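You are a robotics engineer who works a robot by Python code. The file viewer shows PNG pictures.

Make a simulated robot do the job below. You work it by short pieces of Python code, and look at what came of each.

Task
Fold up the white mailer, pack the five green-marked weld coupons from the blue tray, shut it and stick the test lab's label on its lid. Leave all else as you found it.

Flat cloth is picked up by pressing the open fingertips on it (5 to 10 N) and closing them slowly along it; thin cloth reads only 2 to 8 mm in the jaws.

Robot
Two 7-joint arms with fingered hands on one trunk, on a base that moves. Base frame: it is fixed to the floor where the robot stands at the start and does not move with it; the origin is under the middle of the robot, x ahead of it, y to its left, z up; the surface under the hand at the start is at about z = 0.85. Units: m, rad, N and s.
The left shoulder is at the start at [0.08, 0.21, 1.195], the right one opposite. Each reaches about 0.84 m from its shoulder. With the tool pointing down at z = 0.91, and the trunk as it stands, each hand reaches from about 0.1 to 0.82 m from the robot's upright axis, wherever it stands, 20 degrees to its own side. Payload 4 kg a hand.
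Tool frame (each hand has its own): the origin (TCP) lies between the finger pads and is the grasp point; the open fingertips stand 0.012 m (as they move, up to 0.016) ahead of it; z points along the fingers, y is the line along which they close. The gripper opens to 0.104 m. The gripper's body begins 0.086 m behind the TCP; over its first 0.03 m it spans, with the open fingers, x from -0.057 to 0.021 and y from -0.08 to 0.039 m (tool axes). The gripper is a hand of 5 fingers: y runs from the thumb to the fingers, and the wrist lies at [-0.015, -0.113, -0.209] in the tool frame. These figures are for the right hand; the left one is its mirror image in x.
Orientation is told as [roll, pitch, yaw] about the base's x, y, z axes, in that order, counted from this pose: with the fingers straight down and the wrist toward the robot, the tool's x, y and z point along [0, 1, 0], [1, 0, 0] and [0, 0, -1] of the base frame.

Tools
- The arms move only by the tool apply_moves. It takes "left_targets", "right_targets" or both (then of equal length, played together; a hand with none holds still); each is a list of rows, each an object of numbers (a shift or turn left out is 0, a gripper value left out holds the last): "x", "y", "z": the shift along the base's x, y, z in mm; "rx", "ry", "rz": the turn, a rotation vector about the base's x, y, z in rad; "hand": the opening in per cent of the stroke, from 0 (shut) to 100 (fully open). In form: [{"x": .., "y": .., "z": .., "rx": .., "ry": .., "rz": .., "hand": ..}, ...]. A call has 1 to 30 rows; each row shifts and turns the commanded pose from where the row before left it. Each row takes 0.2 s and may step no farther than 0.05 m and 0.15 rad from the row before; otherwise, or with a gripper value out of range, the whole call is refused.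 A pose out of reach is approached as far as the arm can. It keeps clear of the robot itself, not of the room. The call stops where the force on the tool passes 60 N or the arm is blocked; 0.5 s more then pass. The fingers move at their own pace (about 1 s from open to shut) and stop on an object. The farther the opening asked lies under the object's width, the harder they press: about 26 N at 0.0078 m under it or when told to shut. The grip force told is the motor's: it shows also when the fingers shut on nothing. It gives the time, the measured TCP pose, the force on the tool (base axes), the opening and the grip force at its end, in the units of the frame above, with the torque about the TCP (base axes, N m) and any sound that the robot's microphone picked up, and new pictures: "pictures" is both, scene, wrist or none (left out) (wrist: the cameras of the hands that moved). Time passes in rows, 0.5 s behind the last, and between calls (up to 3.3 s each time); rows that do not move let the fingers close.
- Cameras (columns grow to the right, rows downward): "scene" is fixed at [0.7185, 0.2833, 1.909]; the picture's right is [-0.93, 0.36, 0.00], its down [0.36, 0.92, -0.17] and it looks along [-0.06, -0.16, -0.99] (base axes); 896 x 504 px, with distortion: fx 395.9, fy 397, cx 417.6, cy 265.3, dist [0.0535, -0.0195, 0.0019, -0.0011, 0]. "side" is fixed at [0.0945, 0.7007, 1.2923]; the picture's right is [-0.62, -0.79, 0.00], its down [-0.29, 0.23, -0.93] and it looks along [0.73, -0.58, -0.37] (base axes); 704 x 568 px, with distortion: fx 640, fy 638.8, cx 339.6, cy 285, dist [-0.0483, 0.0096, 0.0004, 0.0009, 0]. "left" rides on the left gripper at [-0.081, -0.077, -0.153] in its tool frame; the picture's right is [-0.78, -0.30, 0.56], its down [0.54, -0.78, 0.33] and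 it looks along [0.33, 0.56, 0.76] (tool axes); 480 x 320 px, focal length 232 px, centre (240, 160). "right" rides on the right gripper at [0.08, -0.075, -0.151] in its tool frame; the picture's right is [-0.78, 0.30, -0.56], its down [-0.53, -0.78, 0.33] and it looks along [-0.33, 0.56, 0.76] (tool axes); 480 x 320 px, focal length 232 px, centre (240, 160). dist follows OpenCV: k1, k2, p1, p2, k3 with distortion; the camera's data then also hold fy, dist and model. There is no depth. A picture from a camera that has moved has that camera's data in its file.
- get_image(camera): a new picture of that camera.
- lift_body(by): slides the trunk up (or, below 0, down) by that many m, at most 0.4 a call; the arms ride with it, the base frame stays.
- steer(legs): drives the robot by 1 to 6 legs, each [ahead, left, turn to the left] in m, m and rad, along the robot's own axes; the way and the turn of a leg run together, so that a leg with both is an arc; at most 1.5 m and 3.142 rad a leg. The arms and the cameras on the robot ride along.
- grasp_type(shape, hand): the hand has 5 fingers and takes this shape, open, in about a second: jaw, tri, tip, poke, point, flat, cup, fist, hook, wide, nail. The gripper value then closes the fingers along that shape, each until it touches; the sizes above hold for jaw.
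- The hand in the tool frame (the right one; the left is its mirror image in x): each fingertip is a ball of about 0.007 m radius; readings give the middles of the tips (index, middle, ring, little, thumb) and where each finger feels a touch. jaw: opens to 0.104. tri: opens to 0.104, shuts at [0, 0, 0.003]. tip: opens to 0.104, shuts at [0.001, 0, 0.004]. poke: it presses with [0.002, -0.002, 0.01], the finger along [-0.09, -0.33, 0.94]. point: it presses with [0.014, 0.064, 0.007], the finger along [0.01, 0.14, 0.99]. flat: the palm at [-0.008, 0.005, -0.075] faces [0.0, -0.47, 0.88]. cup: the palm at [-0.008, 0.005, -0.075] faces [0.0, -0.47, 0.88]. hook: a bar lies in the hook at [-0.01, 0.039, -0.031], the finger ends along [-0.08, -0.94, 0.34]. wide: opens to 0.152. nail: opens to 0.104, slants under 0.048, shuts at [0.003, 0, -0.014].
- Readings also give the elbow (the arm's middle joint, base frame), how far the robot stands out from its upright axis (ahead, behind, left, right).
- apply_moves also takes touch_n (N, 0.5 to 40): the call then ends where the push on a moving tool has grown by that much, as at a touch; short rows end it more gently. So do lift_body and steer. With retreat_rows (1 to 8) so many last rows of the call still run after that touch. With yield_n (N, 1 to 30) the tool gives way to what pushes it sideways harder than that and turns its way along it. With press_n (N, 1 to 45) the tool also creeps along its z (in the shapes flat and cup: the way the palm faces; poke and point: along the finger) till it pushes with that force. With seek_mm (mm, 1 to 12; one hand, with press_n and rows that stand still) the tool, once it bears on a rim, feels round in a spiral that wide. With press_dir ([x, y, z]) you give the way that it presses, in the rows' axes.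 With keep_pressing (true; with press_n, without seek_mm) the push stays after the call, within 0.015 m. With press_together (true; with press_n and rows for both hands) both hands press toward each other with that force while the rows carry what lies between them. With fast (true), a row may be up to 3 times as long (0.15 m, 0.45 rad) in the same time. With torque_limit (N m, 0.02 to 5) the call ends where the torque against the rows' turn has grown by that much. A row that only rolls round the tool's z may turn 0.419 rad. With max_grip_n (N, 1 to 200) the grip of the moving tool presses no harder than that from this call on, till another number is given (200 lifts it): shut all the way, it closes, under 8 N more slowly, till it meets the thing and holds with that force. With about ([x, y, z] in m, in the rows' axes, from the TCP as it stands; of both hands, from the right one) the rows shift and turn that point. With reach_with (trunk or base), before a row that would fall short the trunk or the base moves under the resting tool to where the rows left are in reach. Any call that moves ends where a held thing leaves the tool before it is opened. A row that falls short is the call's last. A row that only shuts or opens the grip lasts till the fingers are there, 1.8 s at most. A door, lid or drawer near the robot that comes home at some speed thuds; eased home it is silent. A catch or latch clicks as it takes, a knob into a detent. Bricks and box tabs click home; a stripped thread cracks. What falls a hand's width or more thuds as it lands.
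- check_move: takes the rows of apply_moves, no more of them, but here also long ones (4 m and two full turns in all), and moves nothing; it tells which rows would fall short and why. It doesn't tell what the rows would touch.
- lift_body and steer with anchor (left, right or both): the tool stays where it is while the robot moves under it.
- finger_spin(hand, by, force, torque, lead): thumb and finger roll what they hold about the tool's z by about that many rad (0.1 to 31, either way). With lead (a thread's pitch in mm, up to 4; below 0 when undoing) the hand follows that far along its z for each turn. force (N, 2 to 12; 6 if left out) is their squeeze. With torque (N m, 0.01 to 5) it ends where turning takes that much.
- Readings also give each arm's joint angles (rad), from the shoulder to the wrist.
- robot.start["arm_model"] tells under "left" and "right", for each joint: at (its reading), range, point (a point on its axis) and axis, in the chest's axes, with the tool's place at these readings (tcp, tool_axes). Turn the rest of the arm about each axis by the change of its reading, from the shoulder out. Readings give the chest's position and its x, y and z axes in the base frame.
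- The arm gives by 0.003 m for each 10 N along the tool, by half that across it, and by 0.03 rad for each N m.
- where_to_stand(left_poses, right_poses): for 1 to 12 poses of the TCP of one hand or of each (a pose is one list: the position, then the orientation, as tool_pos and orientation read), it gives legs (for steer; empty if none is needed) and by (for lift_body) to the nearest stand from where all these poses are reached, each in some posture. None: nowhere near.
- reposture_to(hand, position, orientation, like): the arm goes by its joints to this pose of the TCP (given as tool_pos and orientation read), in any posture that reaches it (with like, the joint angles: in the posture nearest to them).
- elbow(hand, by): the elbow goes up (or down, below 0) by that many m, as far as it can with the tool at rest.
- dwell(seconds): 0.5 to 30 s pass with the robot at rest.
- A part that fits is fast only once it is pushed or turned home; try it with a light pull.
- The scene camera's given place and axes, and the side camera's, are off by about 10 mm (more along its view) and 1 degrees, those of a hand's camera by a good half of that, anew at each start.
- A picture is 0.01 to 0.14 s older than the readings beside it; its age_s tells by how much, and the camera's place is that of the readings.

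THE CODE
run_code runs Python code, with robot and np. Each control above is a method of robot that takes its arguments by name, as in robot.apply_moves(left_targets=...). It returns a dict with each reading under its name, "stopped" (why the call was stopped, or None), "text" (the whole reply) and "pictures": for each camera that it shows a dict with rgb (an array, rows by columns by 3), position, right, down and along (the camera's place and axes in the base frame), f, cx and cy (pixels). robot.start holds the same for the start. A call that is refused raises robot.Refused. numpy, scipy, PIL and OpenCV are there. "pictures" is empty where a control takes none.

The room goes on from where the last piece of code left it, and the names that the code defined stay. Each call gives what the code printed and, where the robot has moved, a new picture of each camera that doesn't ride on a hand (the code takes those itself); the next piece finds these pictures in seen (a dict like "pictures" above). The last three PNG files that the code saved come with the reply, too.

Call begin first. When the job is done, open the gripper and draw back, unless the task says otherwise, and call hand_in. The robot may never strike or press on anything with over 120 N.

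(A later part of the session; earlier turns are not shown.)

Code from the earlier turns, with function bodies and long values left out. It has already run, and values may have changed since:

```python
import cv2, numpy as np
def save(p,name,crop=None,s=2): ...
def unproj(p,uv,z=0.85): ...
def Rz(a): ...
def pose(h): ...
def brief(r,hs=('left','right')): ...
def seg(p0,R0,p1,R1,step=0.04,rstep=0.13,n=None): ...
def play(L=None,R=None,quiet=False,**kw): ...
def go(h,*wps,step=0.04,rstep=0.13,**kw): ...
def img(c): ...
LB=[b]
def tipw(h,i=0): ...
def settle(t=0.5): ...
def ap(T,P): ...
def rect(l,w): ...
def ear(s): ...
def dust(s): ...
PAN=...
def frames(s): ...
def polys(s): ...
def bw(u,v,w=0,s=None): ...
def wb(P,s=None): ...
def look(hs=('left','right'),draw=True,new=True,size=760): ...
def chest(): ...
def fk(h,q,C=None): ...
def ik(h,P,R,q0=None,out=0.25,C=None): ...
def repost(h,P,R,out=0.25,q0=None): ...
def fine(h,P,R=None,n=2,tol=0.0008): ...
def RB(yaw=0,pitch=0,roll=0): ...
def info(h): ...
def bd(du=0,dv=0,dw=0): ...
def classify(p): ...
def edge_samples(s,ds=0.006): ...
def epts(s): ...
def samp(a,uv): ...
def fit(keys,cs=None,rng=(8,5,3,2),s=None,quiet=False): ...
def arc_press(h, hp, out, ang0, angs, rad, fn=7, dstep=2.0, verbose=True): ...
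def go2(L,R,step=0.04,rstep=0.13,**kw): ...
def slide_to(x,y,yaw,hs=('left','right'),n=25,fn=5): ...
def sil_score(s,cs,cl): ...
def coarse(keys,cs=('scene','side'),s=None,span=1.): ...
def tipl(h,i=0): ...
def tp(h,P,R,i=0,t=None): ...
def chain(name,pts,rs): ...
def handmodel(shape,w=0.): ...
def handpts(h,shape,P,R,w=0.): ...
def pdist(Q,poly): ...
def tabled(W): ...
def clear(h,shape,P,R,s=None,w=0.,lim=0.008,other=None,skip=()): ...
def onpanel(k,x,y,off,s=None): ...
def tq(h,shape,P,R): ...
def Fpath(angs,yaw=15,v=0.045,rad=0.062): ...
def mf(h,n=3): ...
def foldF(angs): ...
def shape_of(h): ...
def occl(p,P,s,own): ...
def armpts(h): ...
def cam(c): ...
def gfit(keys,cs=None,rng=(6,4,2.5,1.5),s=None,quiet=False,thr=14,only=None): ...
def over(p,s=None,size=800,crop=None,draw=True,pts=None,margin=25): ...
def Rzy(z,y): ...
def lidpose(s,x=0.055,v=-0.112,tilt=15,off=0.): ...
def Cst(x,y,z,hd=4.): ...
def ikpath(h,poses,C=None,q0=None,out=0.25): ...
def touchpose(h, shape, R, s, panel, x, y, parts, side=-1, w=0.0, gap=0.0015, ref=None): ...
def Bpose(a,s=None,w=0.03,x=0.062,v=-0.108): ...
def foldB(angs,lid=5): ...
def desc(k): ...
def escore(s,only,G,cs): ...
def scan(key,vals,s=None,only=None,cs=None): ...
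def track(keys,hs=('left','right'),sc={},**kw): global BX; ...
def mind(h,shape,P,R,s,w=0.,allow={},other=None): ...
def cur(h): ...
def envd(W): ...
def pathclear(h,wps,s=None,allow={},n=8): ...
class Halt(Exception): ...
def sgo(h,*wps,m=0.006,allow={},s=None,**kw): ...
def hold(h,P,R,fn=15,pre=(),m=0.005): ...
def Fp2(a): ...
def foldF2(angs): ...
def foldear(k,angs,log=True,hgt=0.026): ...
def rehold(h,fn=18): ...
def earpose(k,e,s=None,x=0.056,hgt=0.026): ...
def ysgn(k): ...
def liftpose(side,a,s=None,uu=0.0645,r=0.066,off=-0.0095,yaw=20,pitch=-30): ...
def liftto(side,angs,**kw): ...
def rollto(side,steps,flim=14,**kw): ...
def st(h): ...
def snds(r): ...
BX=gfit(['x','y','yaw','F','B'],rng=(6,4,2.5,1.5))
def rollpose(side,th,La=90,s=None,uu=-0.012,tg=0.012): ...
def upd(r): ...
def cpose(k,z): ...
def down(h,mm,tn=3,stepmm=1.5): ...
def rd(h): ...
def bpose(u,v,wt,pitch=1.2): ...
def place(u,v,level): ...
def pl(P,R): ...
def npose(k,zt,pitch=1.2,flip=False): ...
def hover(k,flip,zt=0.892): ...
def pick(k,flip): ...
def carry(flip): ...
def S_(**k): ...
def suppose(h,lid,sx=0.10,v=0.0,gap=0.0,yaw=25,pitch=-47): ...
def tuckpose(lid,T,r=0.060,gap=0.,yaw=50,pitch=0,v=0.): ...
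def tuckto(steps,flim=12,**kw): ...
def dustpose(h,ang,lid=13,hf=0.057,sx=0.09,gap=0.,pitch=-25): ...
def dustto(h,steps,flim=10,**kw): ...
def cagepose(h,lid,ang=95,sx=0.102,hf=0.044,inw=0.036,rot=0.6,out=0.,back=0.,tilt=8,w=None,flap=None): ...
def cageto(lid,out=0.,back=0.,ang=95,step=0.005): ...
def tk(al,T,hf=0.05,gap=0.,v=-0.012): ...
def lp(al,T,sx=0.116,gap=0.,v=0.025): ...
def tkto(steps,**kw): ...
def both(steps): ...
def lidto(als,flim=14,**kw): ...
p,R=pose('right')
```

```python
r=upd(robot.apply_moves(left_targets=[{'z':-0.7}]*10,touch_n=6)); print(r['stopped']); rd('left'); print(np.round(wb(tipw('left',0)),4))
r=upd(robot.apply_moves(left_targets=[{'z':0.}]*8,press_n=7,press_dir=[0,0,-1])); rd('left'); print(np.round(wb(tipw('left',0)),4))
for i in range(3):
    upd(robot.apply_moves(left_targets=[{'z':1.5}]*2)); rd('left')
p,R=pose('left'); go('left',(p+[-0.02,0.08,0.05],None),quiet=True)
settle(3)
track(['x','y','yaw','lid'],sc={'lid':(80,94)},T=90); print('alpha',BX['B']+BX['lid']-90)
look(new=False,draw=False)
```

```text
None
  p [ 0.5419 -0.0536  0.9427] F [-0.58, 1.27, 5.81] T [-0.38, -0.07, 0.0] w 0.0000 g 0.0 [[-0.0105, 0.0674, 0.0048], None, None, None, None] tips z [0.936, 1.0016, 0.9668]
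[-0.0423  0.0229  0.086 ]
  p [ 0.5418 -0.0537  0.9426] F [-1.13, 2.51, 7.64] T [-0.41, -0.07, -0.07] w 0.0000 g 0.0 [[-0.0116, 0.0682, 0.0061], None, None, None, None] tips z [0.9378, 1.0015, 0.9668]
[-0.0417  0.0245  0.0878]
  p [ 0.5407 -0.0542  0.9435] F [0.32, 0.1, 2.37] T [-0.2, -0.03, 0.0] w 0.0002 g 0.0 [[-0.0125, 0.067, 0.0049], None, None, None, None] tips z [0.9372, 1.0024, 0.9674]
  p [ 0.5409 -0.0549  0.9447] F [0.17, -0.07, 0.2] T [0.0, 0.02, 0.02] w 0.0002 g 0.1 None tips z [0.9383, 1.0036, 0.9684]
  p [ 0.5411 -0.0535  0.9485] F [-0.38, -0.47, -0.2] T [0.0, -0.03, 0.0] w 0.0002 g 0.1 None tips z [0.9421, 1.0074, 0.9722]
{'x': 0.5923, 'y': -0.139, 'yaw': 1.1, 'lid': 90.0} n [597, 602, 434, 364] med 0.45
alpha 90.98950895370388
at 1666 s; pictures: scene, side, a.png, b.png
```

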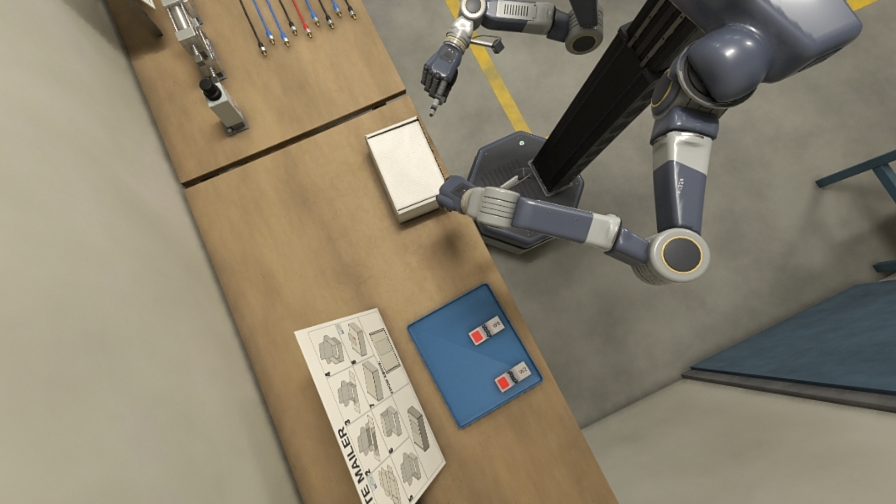

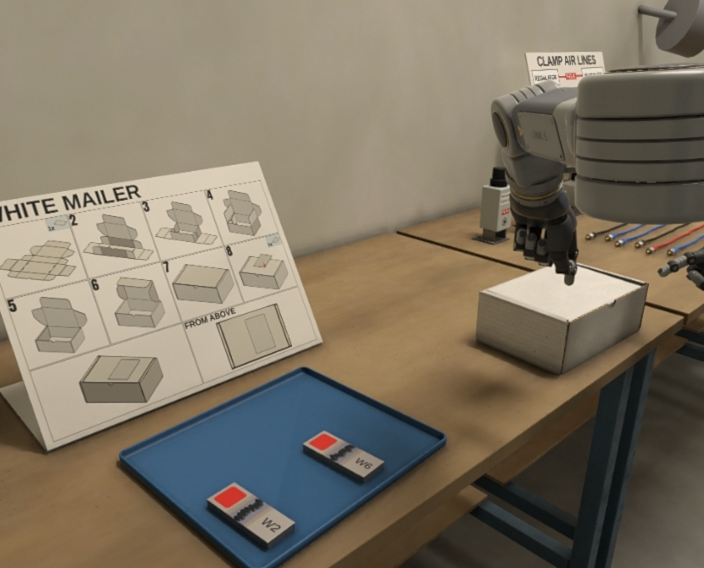

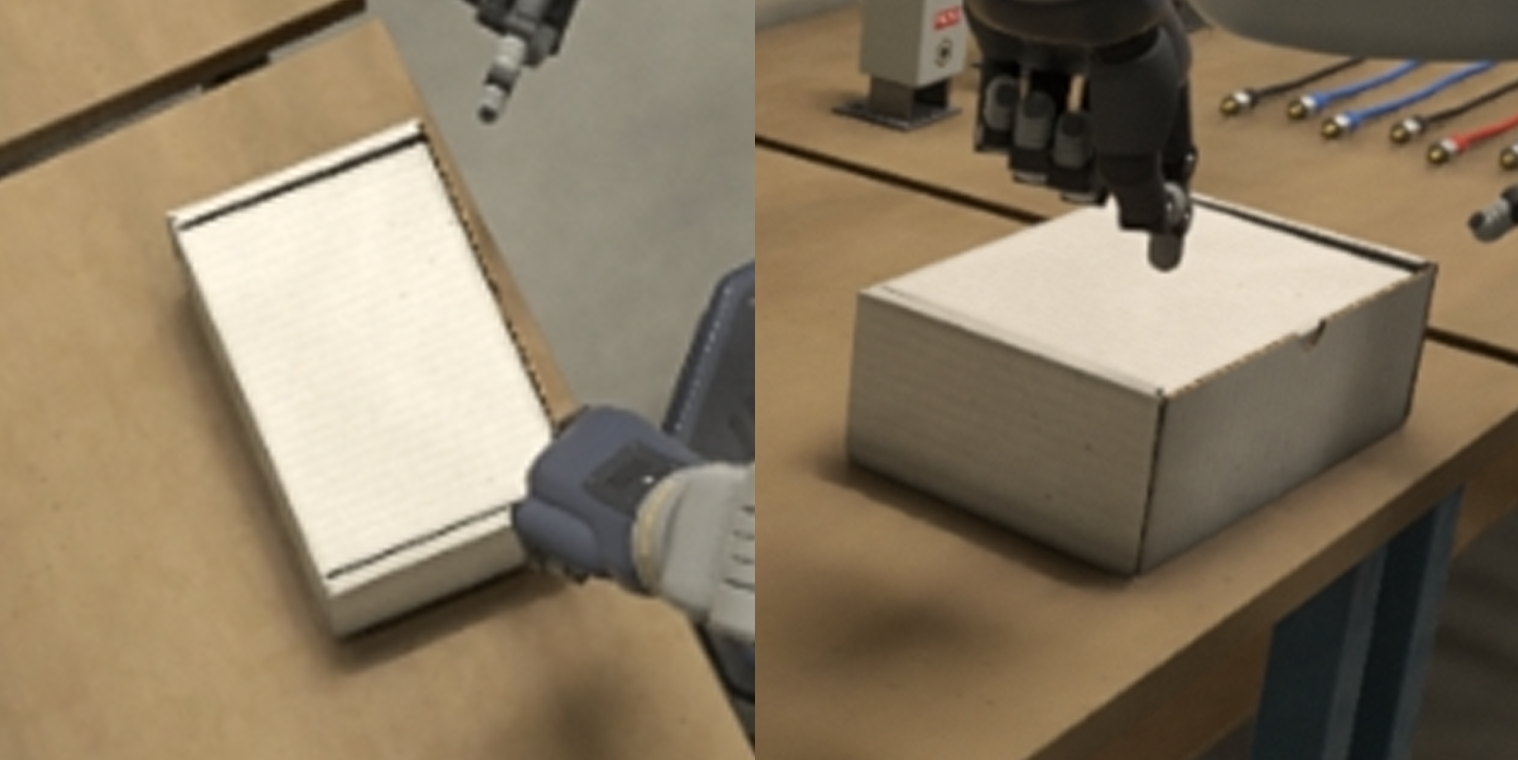

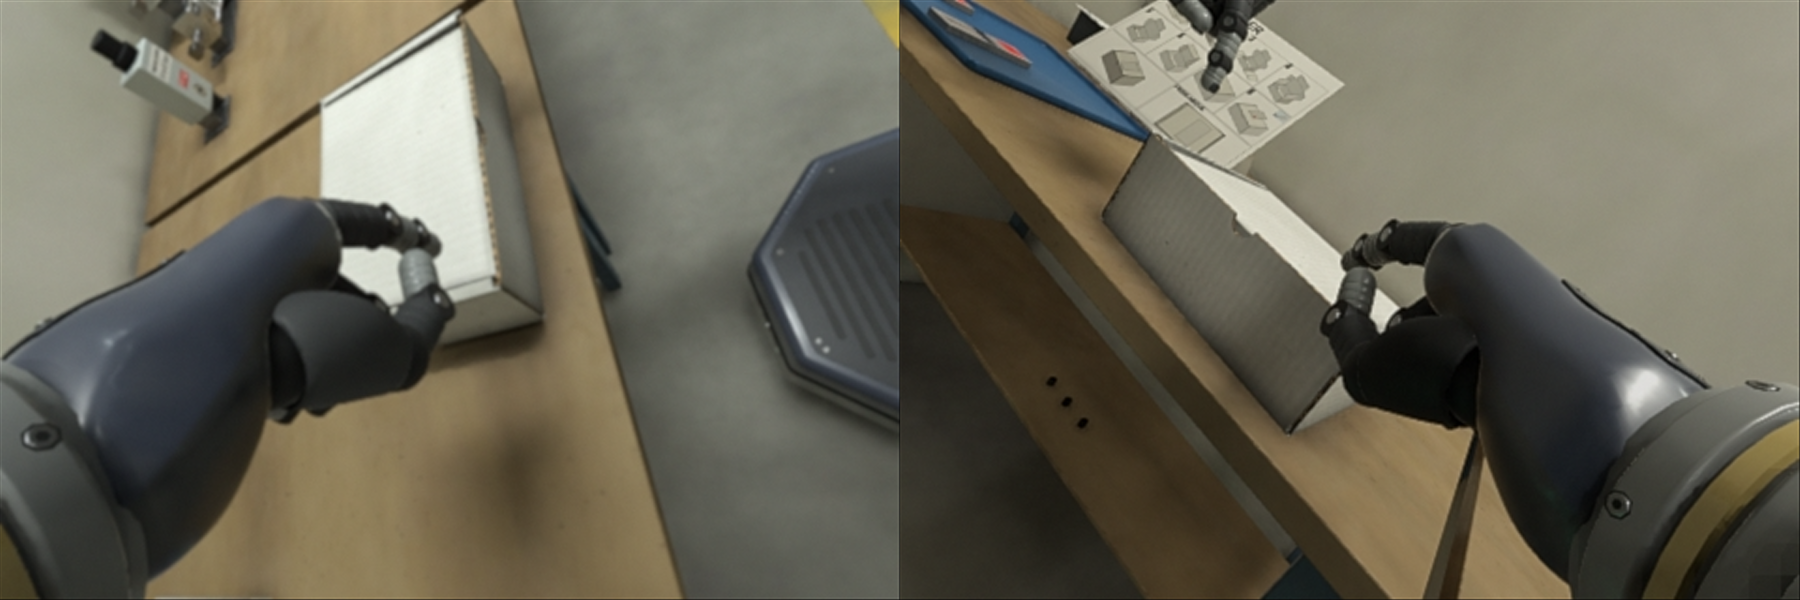

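```python
print(pose('left'),pose('right'))
try:
    print(info('left')); print(info('right'))
except Exception as e: print(e)
p=img('scene'); save(p,'s.png',None,1.5) if False else None
```

```text
(array([0.5191, 0.0274, 0.9962]), array([[ 0.94523299,  0.32387897, -0.04046001],
       [ 0.32634187, -0.94005161,  0.0990149 ],
       [-0.00596565, -0.10679594, -0.99426306]])) (array([ 0.4623, -0.2765,  0.9259]), array([[-0.65556136,  0.57950232,  0.48416563],
       [ 0.75513841,  0.50112957,  0.4226525 ],
       [ 0.00229838,  0.64268672, -0.76612564]]))
left tcp(box) [-0.07    0.1678  0.1462] tips [[-0.0641, 0.1044, 0.1398], [-0.0608, 0.1724, 0.2051], [-0.0759, 0.1304, 0.1699]] F [0.4, -0.5, 1.2]
None
right tcp(box) [-0.1326 -0.1349  0.0759] tips [[-0.104, -0.0939, 0.1161], [-0.1589, -0.1691, 0.1147], [-0.139, -0.1166, 0.1162]] F [0.2, 0.3, 0.2]
None
at 1666 s; pictures: none, as the robot has not moved
```

```python
save(img('scene'),'s.png',None,1.6); save(img('side'),'d.png',None,1.3)
print(type(LB),len(LB))
ims=[p['rgb'] for p in LB]
save(np.concatenate(ims[:4],axis=1) if len(ims)<3 else np.concatenate([np.concatenate(ims[:2],axis=1),np.concatenate((ims[2:4]+[ims[0]*0])[:2],axis=1)],axis=0),'lb.png',None,1.6)
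for p in LB: print(p['position'],p['along'])
print(robot.dwell(seconds=0.5)['text'])
```

```text
<class 'list'> 3
[0.4804 0.4577 1.2926] [ 0.2177  0.8993 -0.3792]
[0.5581 0.5658 1.2384] [ 0.5089  0.6793 -0.5286]
[0.5021 0.5055 1.0568] [ 0.6405  0.7544 -0.1441]
t: 1666.6
left_tool_pos: [0.5191, 0.0274, 0.9962]
left_orientation: [-0.006, 0.107, -1.239]
left_contact_force: [0.8, -0.1, 0.2]
left_mean force: [-0.28, -0.18, 0.16]
left_wrist_torque: [-0.01, -0.03, -0.01]
left_width: 0.0002
left_grasp_force: 0.0
left_shape: point
left_fingertips: [[-0.0139, 0.0625, -0.0002], [0.0098, -0.0078, -0.0585], [0.0246, -0.009, -0.0615], [0.0373, -0.0101, -0.0673], [-0.0173, 0.0311, -0.0271]]
left_joint angles: [0.866, 1.497, -1.642, 1.566, 1.84, -1.068, -0.705]
left_elbow: [0.2745, 0.3114, 1.236]
right_tool_pos: [0.4623, -0.2765, 0.9259]
right_orientation: [0.003, -0.698, 0.713]
right_contact_force: [0.1, -0.3, 0.3]
right_mean force: [0.04, -0.23, -0.21]
right_wrist_torque: [-0.01, 0.02, -0.02]
right_width: 0.096
right_grasp_force: 0.0
right_shape: point
right_fingertips: [[0.0132, 0.0628, 0.0003], [-0.0093, -0.0073, -0.0568], [-0.0244, -0.0097, -0.0631], [-0.0376, -0.0101, -0.0663], [0.0183, 0.0311, -0.0264]]
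right_joint angles: [0.569, -0.358, -0.051, 1.96, 1.297, -1.183, -1.442]
right_elbow: [0.0347, -0.3026, 0.9816]
trunk travel left (down, up): [-0.631, 0.209]
robot x, y, heading: [0.048, -0.156, 0.071]
stands out: [0.553, 0.27, 0.516, 0.349]
chest position: [0.0492, -0.1552, 1.2582]
chest axes: [[0.9974, 0.0725, -0.0019], [-0.0725, 0.9974, -0.0006], [0.0018, 0.0007, 1.0]]
at 1667 s; pictures: scene, side, s.png, d.png, lb.png
```

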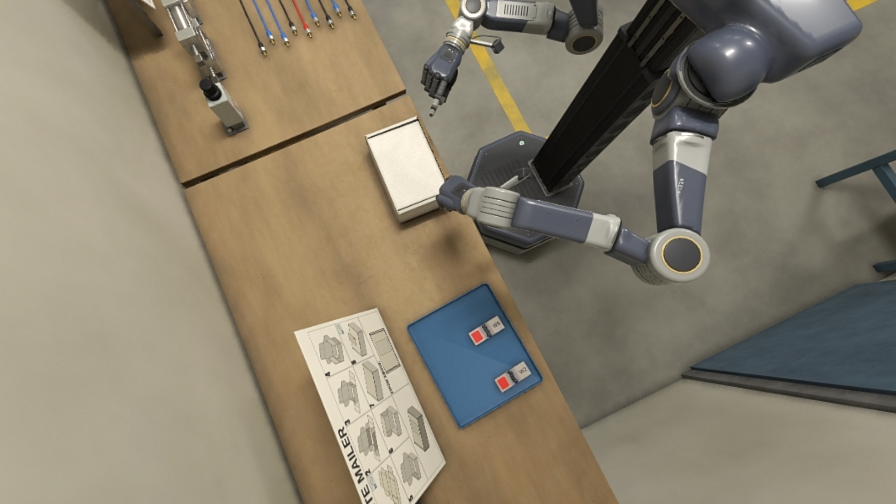

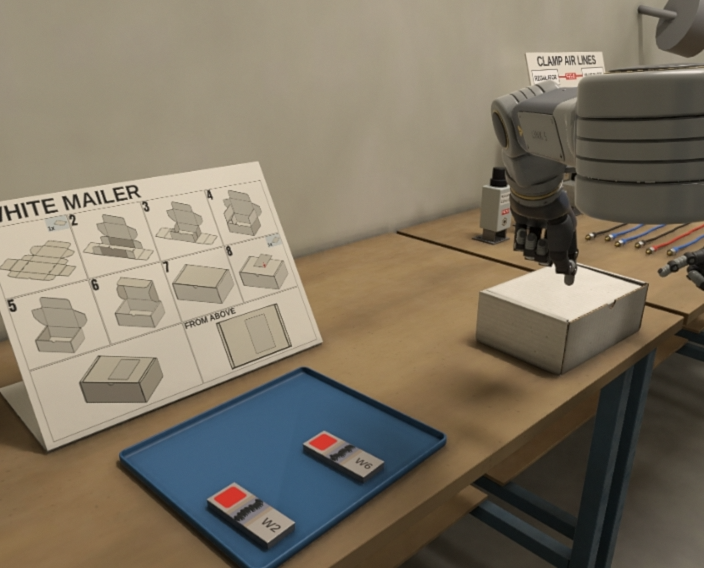

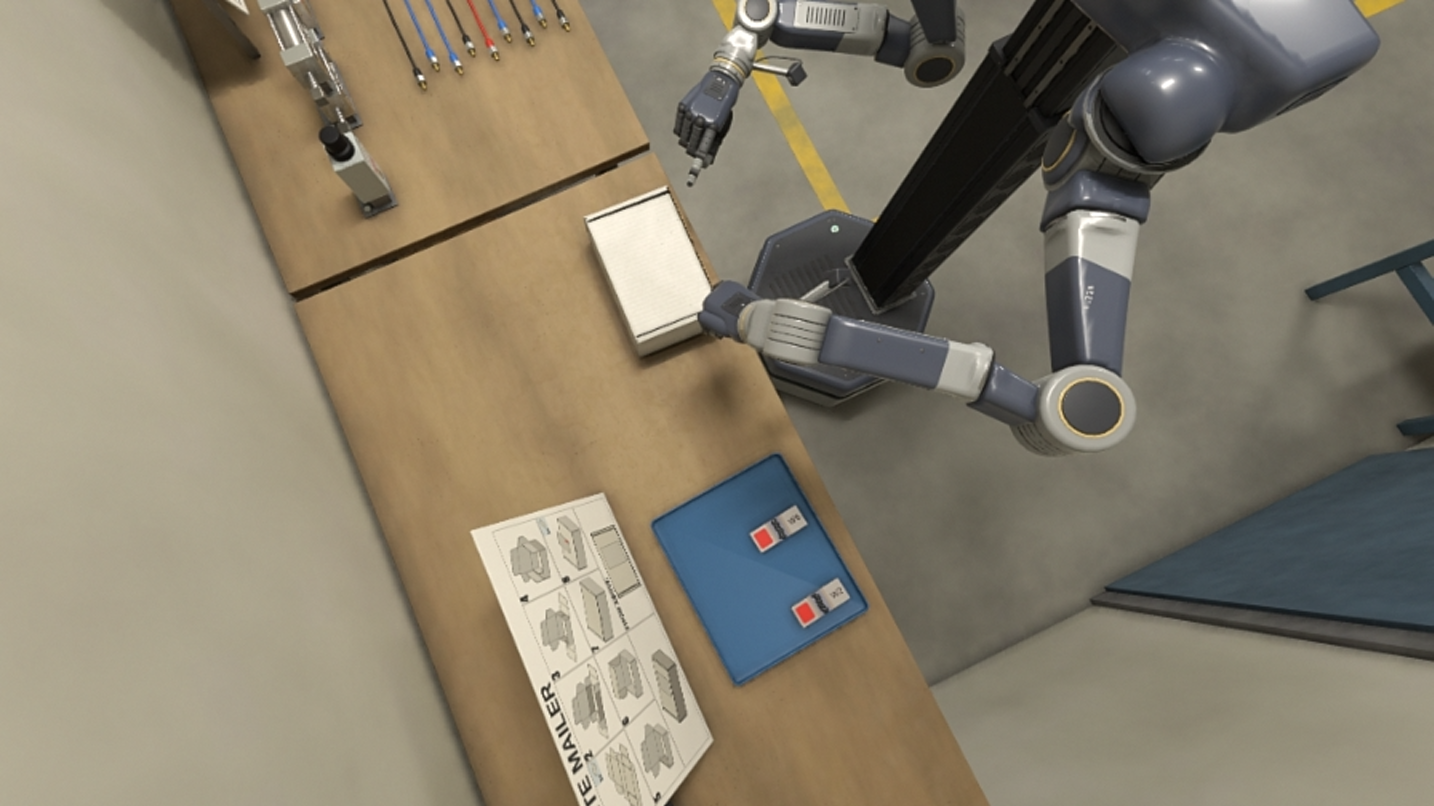

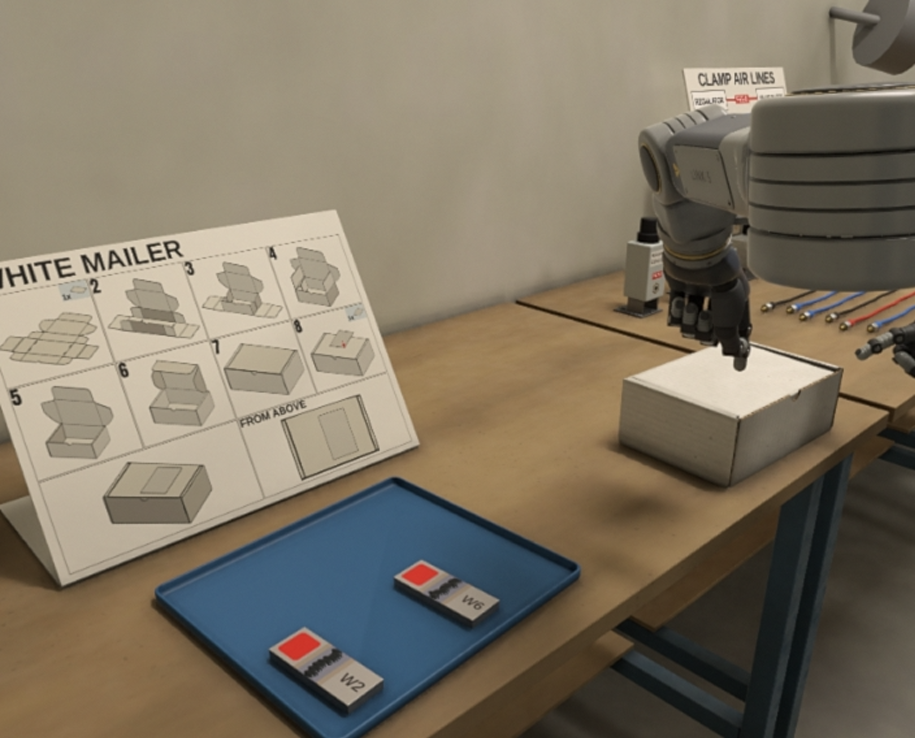

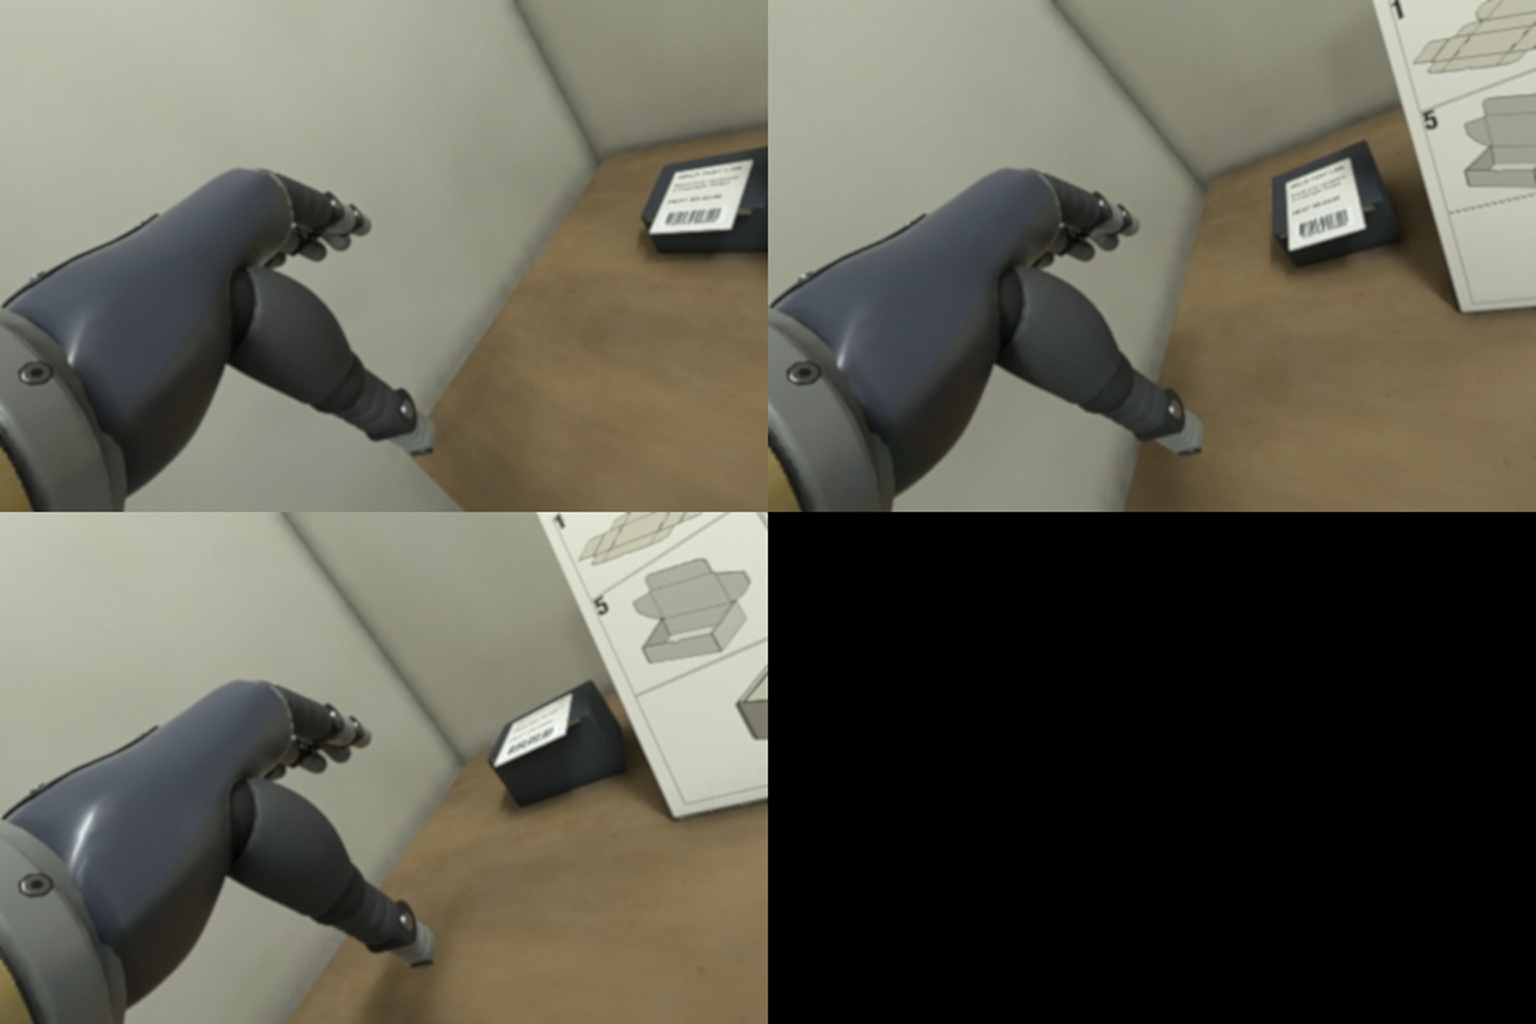

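```python
p=cam('scene')
for uv in [(583,428),(683,378),(692,369),(818,182),(876,267),(893,281)]:
    print(uv,np.round(unproj(p,[uv],0.0),3))
am=robot.start['arm_model']['left']
print(am if len(str(am))<2500 else str(am)[:2500])
```

```text
(583, 428) [[0.169 0.928 0.   ]]
(683, 378) [[-0.351  0.889 -0.   ]]
(692, 369) [[-0.408  0.868  0.   ]]
(818, 182) [[-1.404  0.28   0.   ]]
(876, 267) [[-1.439  0.749  0.   ]]
(893, 281) [[-1.478  0.835  0.   ]]
{'at': [-0.2433, 0.71175, -0.11746, 1.90991, -0.1494, -2.00085, 0.25098], 'range': [[-1.8675, 1.8675], [-1.15192, 2.16421], [-2.56563, 2.56563], [0.03491, 2.56563], [-2.86234, 2.86234], [-2.00713, 2.00713], [-3.00197, 3.00197]], 'point': [[0.0766, 0.2109, 0.0702], [0.0767, 0.2109, 0.0002], [0.134, 0.1967, -0.0678], [0.2536, 0.1694, -0.2395], [0.28, 0.1527, -0.1465], [0.3714, 0.1068, 0.03], [0.4138, 0.1068, -0.0258]], 'axis': [[-0.0027, 0.0007, 1.0], [-0.2409, -0.9705, 0.0001], [-0.636, 0.1579, 0.7553], [-0.3251, -0.9426, -0.0767], [-0.4485, 0.2251, -0.865], [-0.1976, -0.9688, -0.1496], [-0.6054, 0.0005, 0.7959]], 'slides': [False, False, False, False, False, False, False], 'tcp': [0.4858, 0.0917, -0.1788], 'tool_axes': [[-0.0001, 1.0, -0.0007], [1.0, 0.0001, 0.0045], [0.0045, -0.0007, -1.0]]}
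at 1667 s; pictures: none, as the robot has not moved
```

```python
try:
    sgo('right',([0.42,-0.31,0.95],RB(40,-40)),([0.43,-0.38,1.08],RB(20,-25)))
    sgo('left',([0.50,0.08,1.06],RB(-60,-5)),([0.52,0.12,1.08],RB(-15,-35)))
except Halt: pass
print(pose('left')[0],pose('right')[0])
```

```text
right ok (0.0424, 'F:idxT', 0, 0.12) elbow [ 0.15 -0.36  0.96] [0.611, 0.084, 0.215, 2.48, 0.932, -1.761, -0.532]
left ok (0.0574, 'sL:idxT', 0, 0.12) elbow [0.06 0.32 1.12] [1.627, 1.075, -1.623, 2.162, 0.792, -0.576, 0.34]
[0.5196 0.1178 1.0835] [ 0.4308 -0.3797  1.0772]
at 1671 s; pictures: scene, side
```

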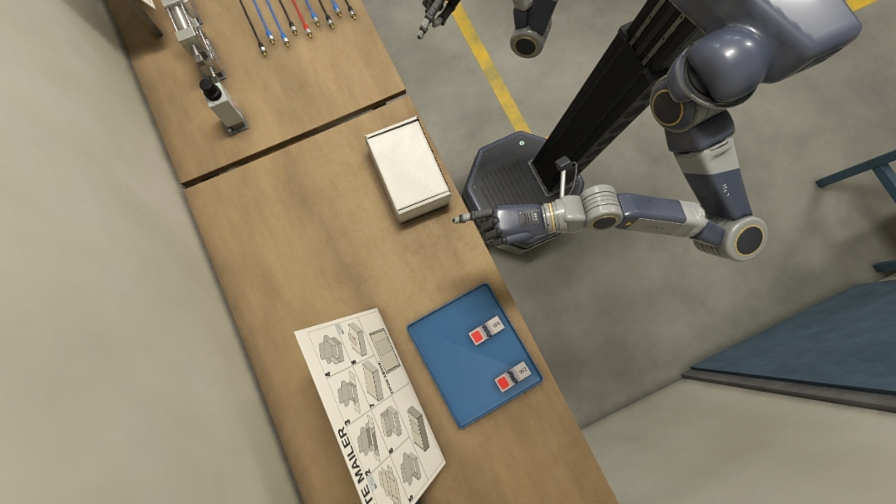

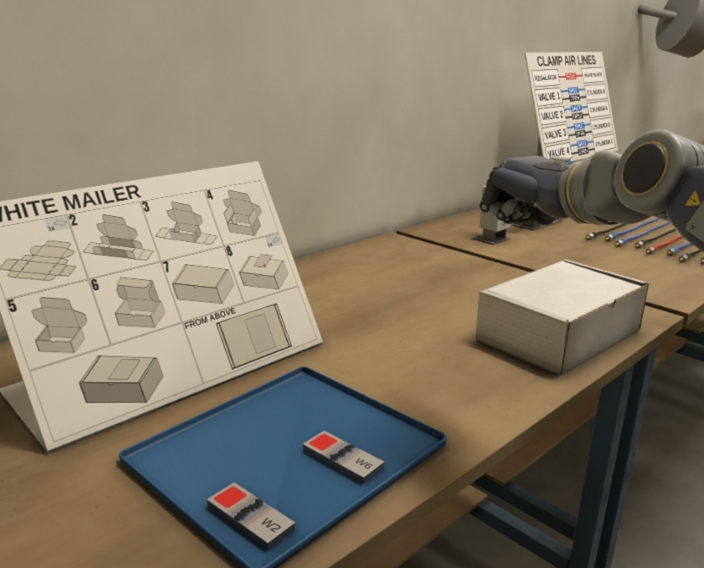

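```python
r=upd(robot.steer(legs=[[0.04,0.42,0.0]])); brief(r); print(r['robot x, y, heading'], r['left_elbow'], r['stands out'])
r=upd(robot.grasp_type(shape='jaw',hand='left'))
pL=cam('left'); save(pL,'l.png',None,2)
```

```text
t=1673.5 stop=None
 l p=[0.5242, 0.5357, 1.0849] o=[0.2, -35.1, -12.9] F=[0.6, -0.4, 0.0] w=0.0002 g=0.1
 r p=[0.4403, 0.0363, 1.0768] o=[0.1, -25.3, 21.9] F=[-0.8, -0.3, -0.5] w=0.096 g=0.1
[0.0568, 0.2548, 0.087] [0.0582, 0.7308, 1.1126] [0.548, 0.27, 0.547, 0.376]
at 1675 s; pictures: scene, side, l.png
```

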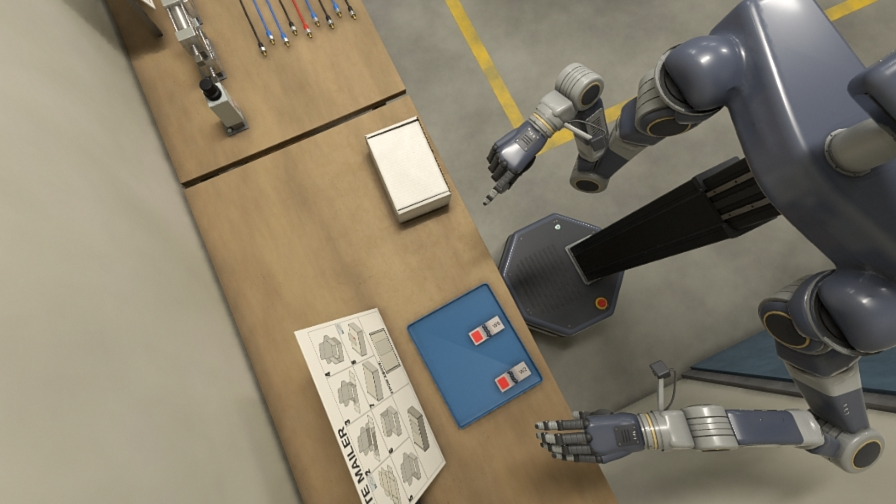

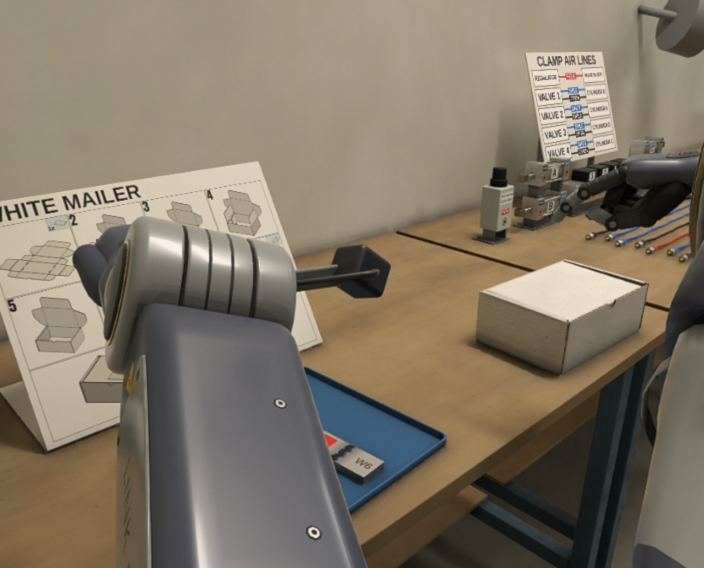

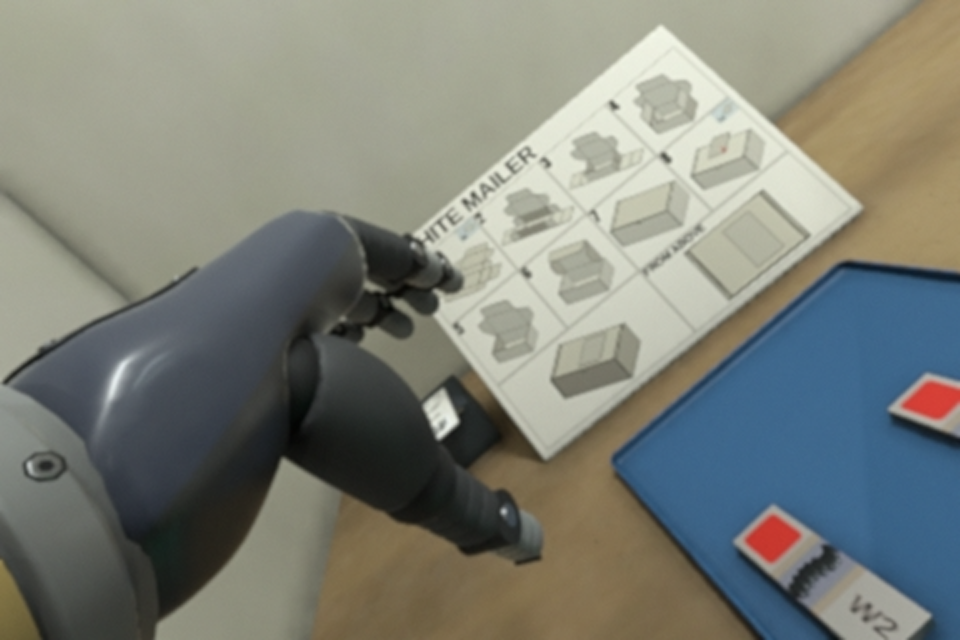

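```python
try:
    sgo('left',([0.66,0.36,1.00],RB(-15,-45)))
except Halt: pass
settle(); pB=cam('left'); save(pB,'l.png',None,2.5)
sd=img('side'); 
```

```text
left ok (0.0868, 'env:thumbT', 0, 1.0) elbow [0.2  0.57 0.98] [0.674, 0.456, -1.183, 1.642, -0.168, -0.443, 0.585]
at 1678 s; pictures: scene, side, l.png
```

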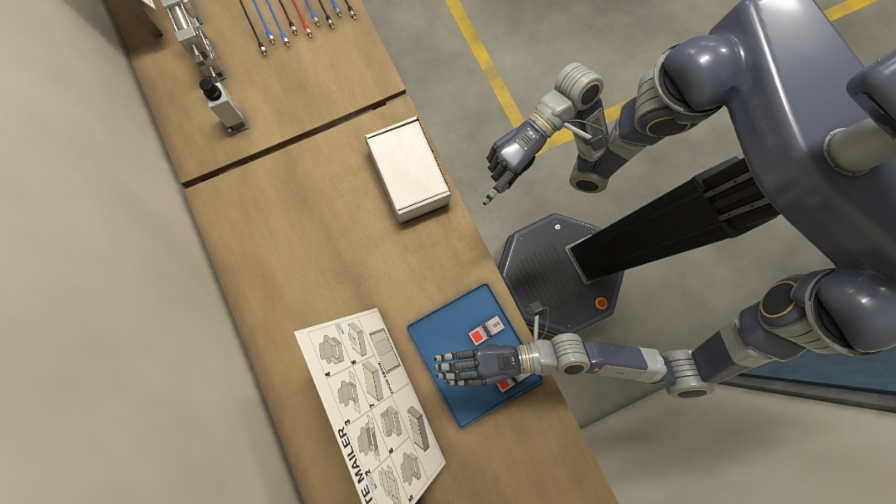

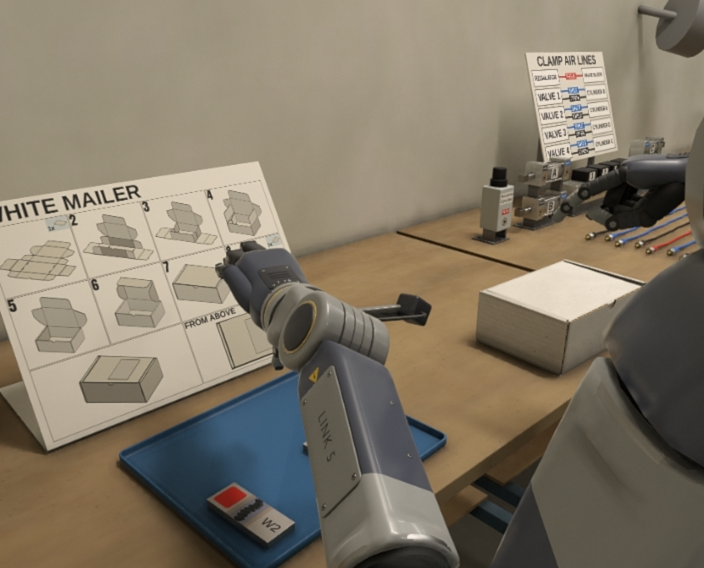

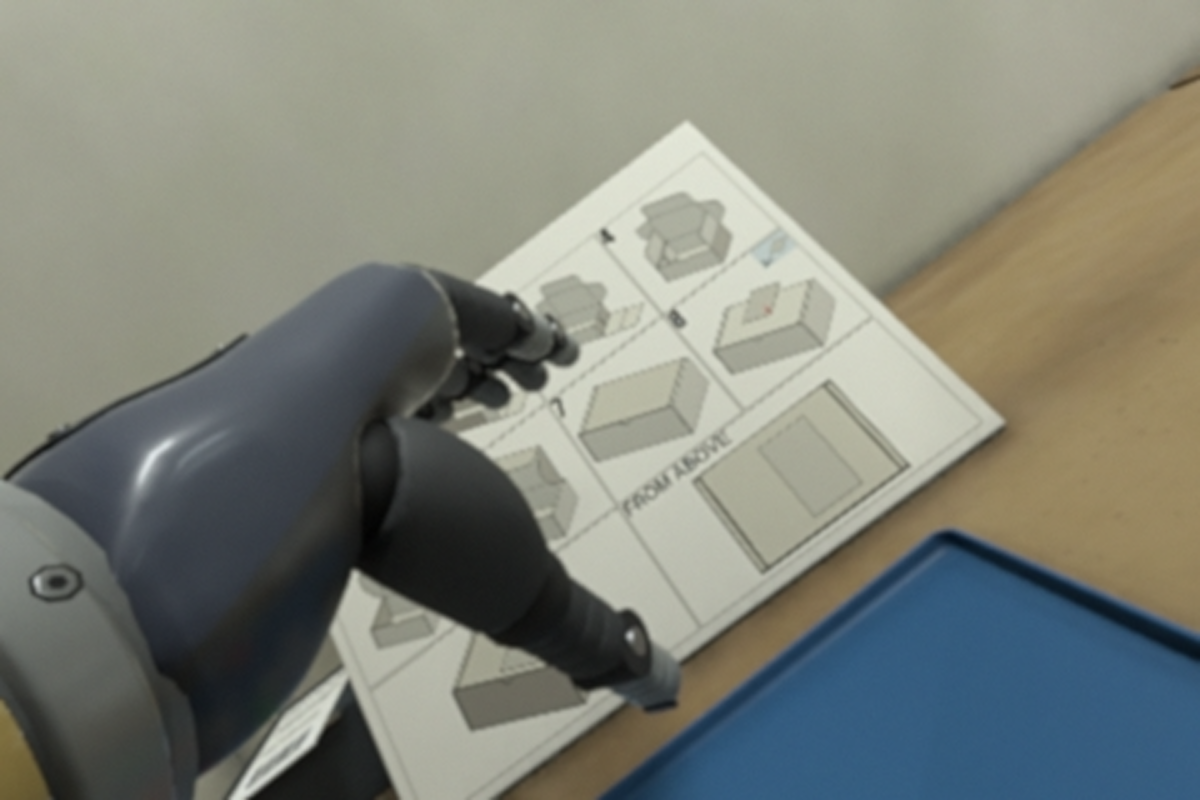

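```python
src=np.float32([[694,481],[829,379],[910,466],[764,573]])/2.5-0.3
W,H=int(0.227*3000),int(0.148*3000)
dst=np.float32([[0,0],[W,0],[W,H],[0,H]])+80
M=cv2.getPerspectiveTransform(src,dst)
im=cv2.warpPerspective(pB['rgb'],M,(W+160,H+160),flags=cv2.INTER_CUBIC)
im=np.clip((im.astype(float)-100)*2,0,255).astype(np.uint8)
save(im,'a.png',None,1.3)
print({k:(v[3] if len(v)>3 else v) for k,v in PAN.items()}); print(BX)
```

```text
{'base': [(-0.0743, -0.1155), (0.0743, -0.1155), (0.0743, 0.1155), (-0.0743, 0.1155)], 'F': [(0, -0.113), (0.081, -0.113), (0.081, 0.113), (0, 0.113)], 'B': [(0, -0.113), (0.0815, -0.113), (0.0815, 0.113), (0, 0.113)], 'eFL': [(0, 0.002), (0.071, 0.003), (0.071, 0.062), (0.047, 0.0765), (0, 0.079)], 'eFR': [(0, -0.002), (0.071, -0.003), (0.071, -0.062), (0.047, -0.0765), (0, -0.079)], 'eBL': [(0, -0.002), (0.071, -0.003), (0.071, -0.062), (0.047, -0.0765), (0, -0.079)], 'eBR': [(0, 0.002), (0.071, 0.003), (0.071, 0.062), (0.047, 0.0765), (0, 0.079)], 'L': [(0, -0.0755), (0.0815, -0.0755), (0.0815, 0.0755), (0, 0.0755)], 'R': [(0, -0.0755), (0.0815, -0.0755), (0.0815, 0.0755), (0, 0.0755)], 'sL': [(0, -0.0685), (0.0075, -0.0685), (0.0075, 0.0685), (0, 0.0685)], 'sR': [(0, -0.0685), (0.0075, -0.0685), (0.0075, 0.0685), (0, 0.0685)], 'iL': [(0, -0.0685), (0.079, -0.0685), (0.079, 0.0685), (0, 0.0685)], 'iR': [(0, -0.0685), (0.079, -0.0685), (0.079, 0.0685), (0, 0.0685)], 'lid': [(0, -0.105), (0.144, -0.105), (0.144, 0.105), (0, 0.105)], 'dL': [(0, -0.003), (0.018, -0.009), (0.034, -0.019), (0.052, -0.037), (0.072, -0.063), (0.072, -0.113), (0, -0.138)], 'dR': [(0, 0.003), (0.018, 0.009), (0.034, 0.019), (0.052, 0.037), (0.072, 0.063), (0.072, 0.113), (0, 0.138)], 'T': [(0, -0.0995), (0.06, -0.0995), (0.071, -0.094), (0.076, -0.083), (0.076, 0.083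), (0.071, 0.094), (0.06, 0.0995), (0, 0.0995)]}
{'x': 0.5923384204806074, 'y': -0.13903860649905528, 'yaw': 1.095941778628303, 'z': 0.8515, 'roll': 0.0, 'pitch': 0.0, 'F': 89.58790844332783, 'B': 91.00876468034143, 'eFL': 89.19553737817417, 'eFR': 86.68426642436438, 'eBL': 90.38903009258644, 'eBR': 87.57753591913027, 'L': 90, 'R': 90, 'sL': 90, 'sR': 90, 'iL': 90, 'iR': 90, 'lid': 89.98074427336246, 'dL': 90, 'dR': 90, 'T': 90}
at 1678 s; pictures: a.png
```

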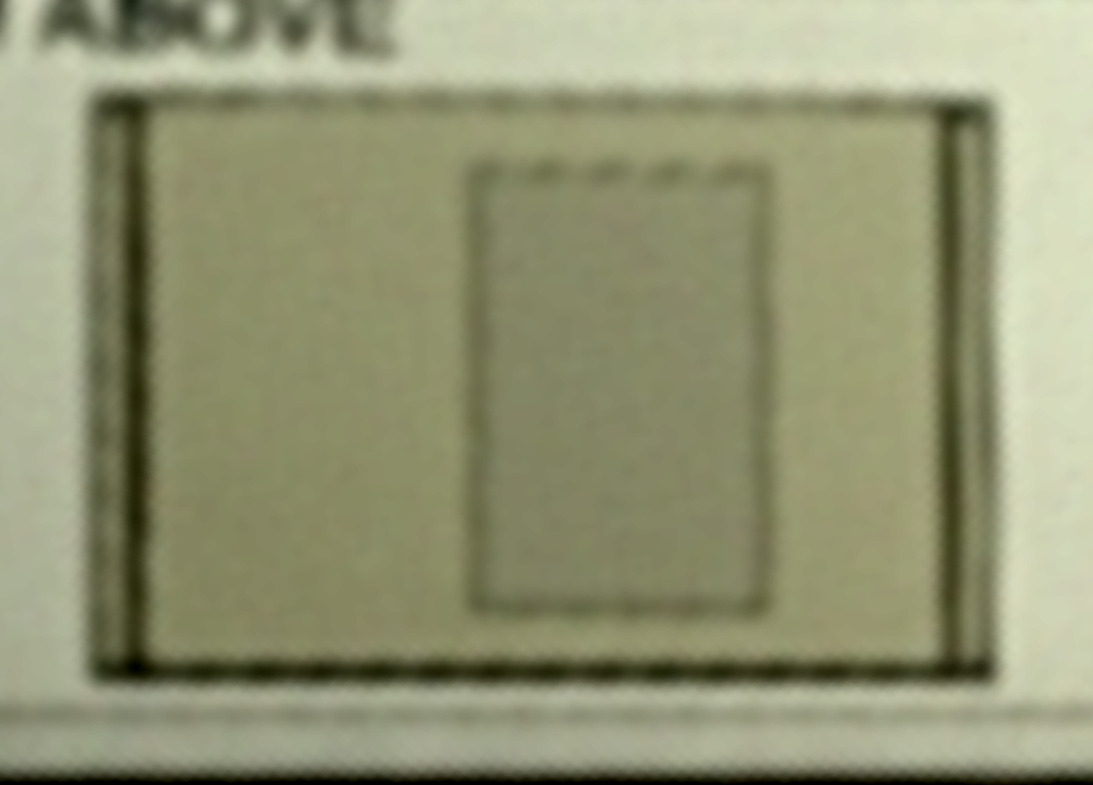

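```python
LV=[]
try:
    r=upd(robot.lift_body(by=0.06)); print(r['chest position'])
    sgo('left',([0.62,0.55,1.06],RB(0,-45)),([0.68,0.70,1.05],RB(15,-50)))
    settle(); LV.append(cam('left'))
    sgo('left',([0.73,0.75,1.00],RB(20,-55)))
    settle(); LV.append(cam('left'))
except Halt: pass
save(np.hstack([p['rgb'] for p in LV]),'l.png',None,2)
```

```text
[0.057, 0.2561, 1.3166]
left ok (0.1444, 'env:thumbT', 0, 0.88) elbow [0.16 0.6  1.05] [1.047, 0.492, -0.955, 1.384, -0.106, -0.176, 0.504]
left ok (0.0962, 'table:thumbT', 0, 1.0) elbow [0.23 0.55 1.05] [0.504, 0.541, -0.195, 0.906, -0.295, 0.182, 0.387]
at 1684 s; pictures: scene, side, l.png
```

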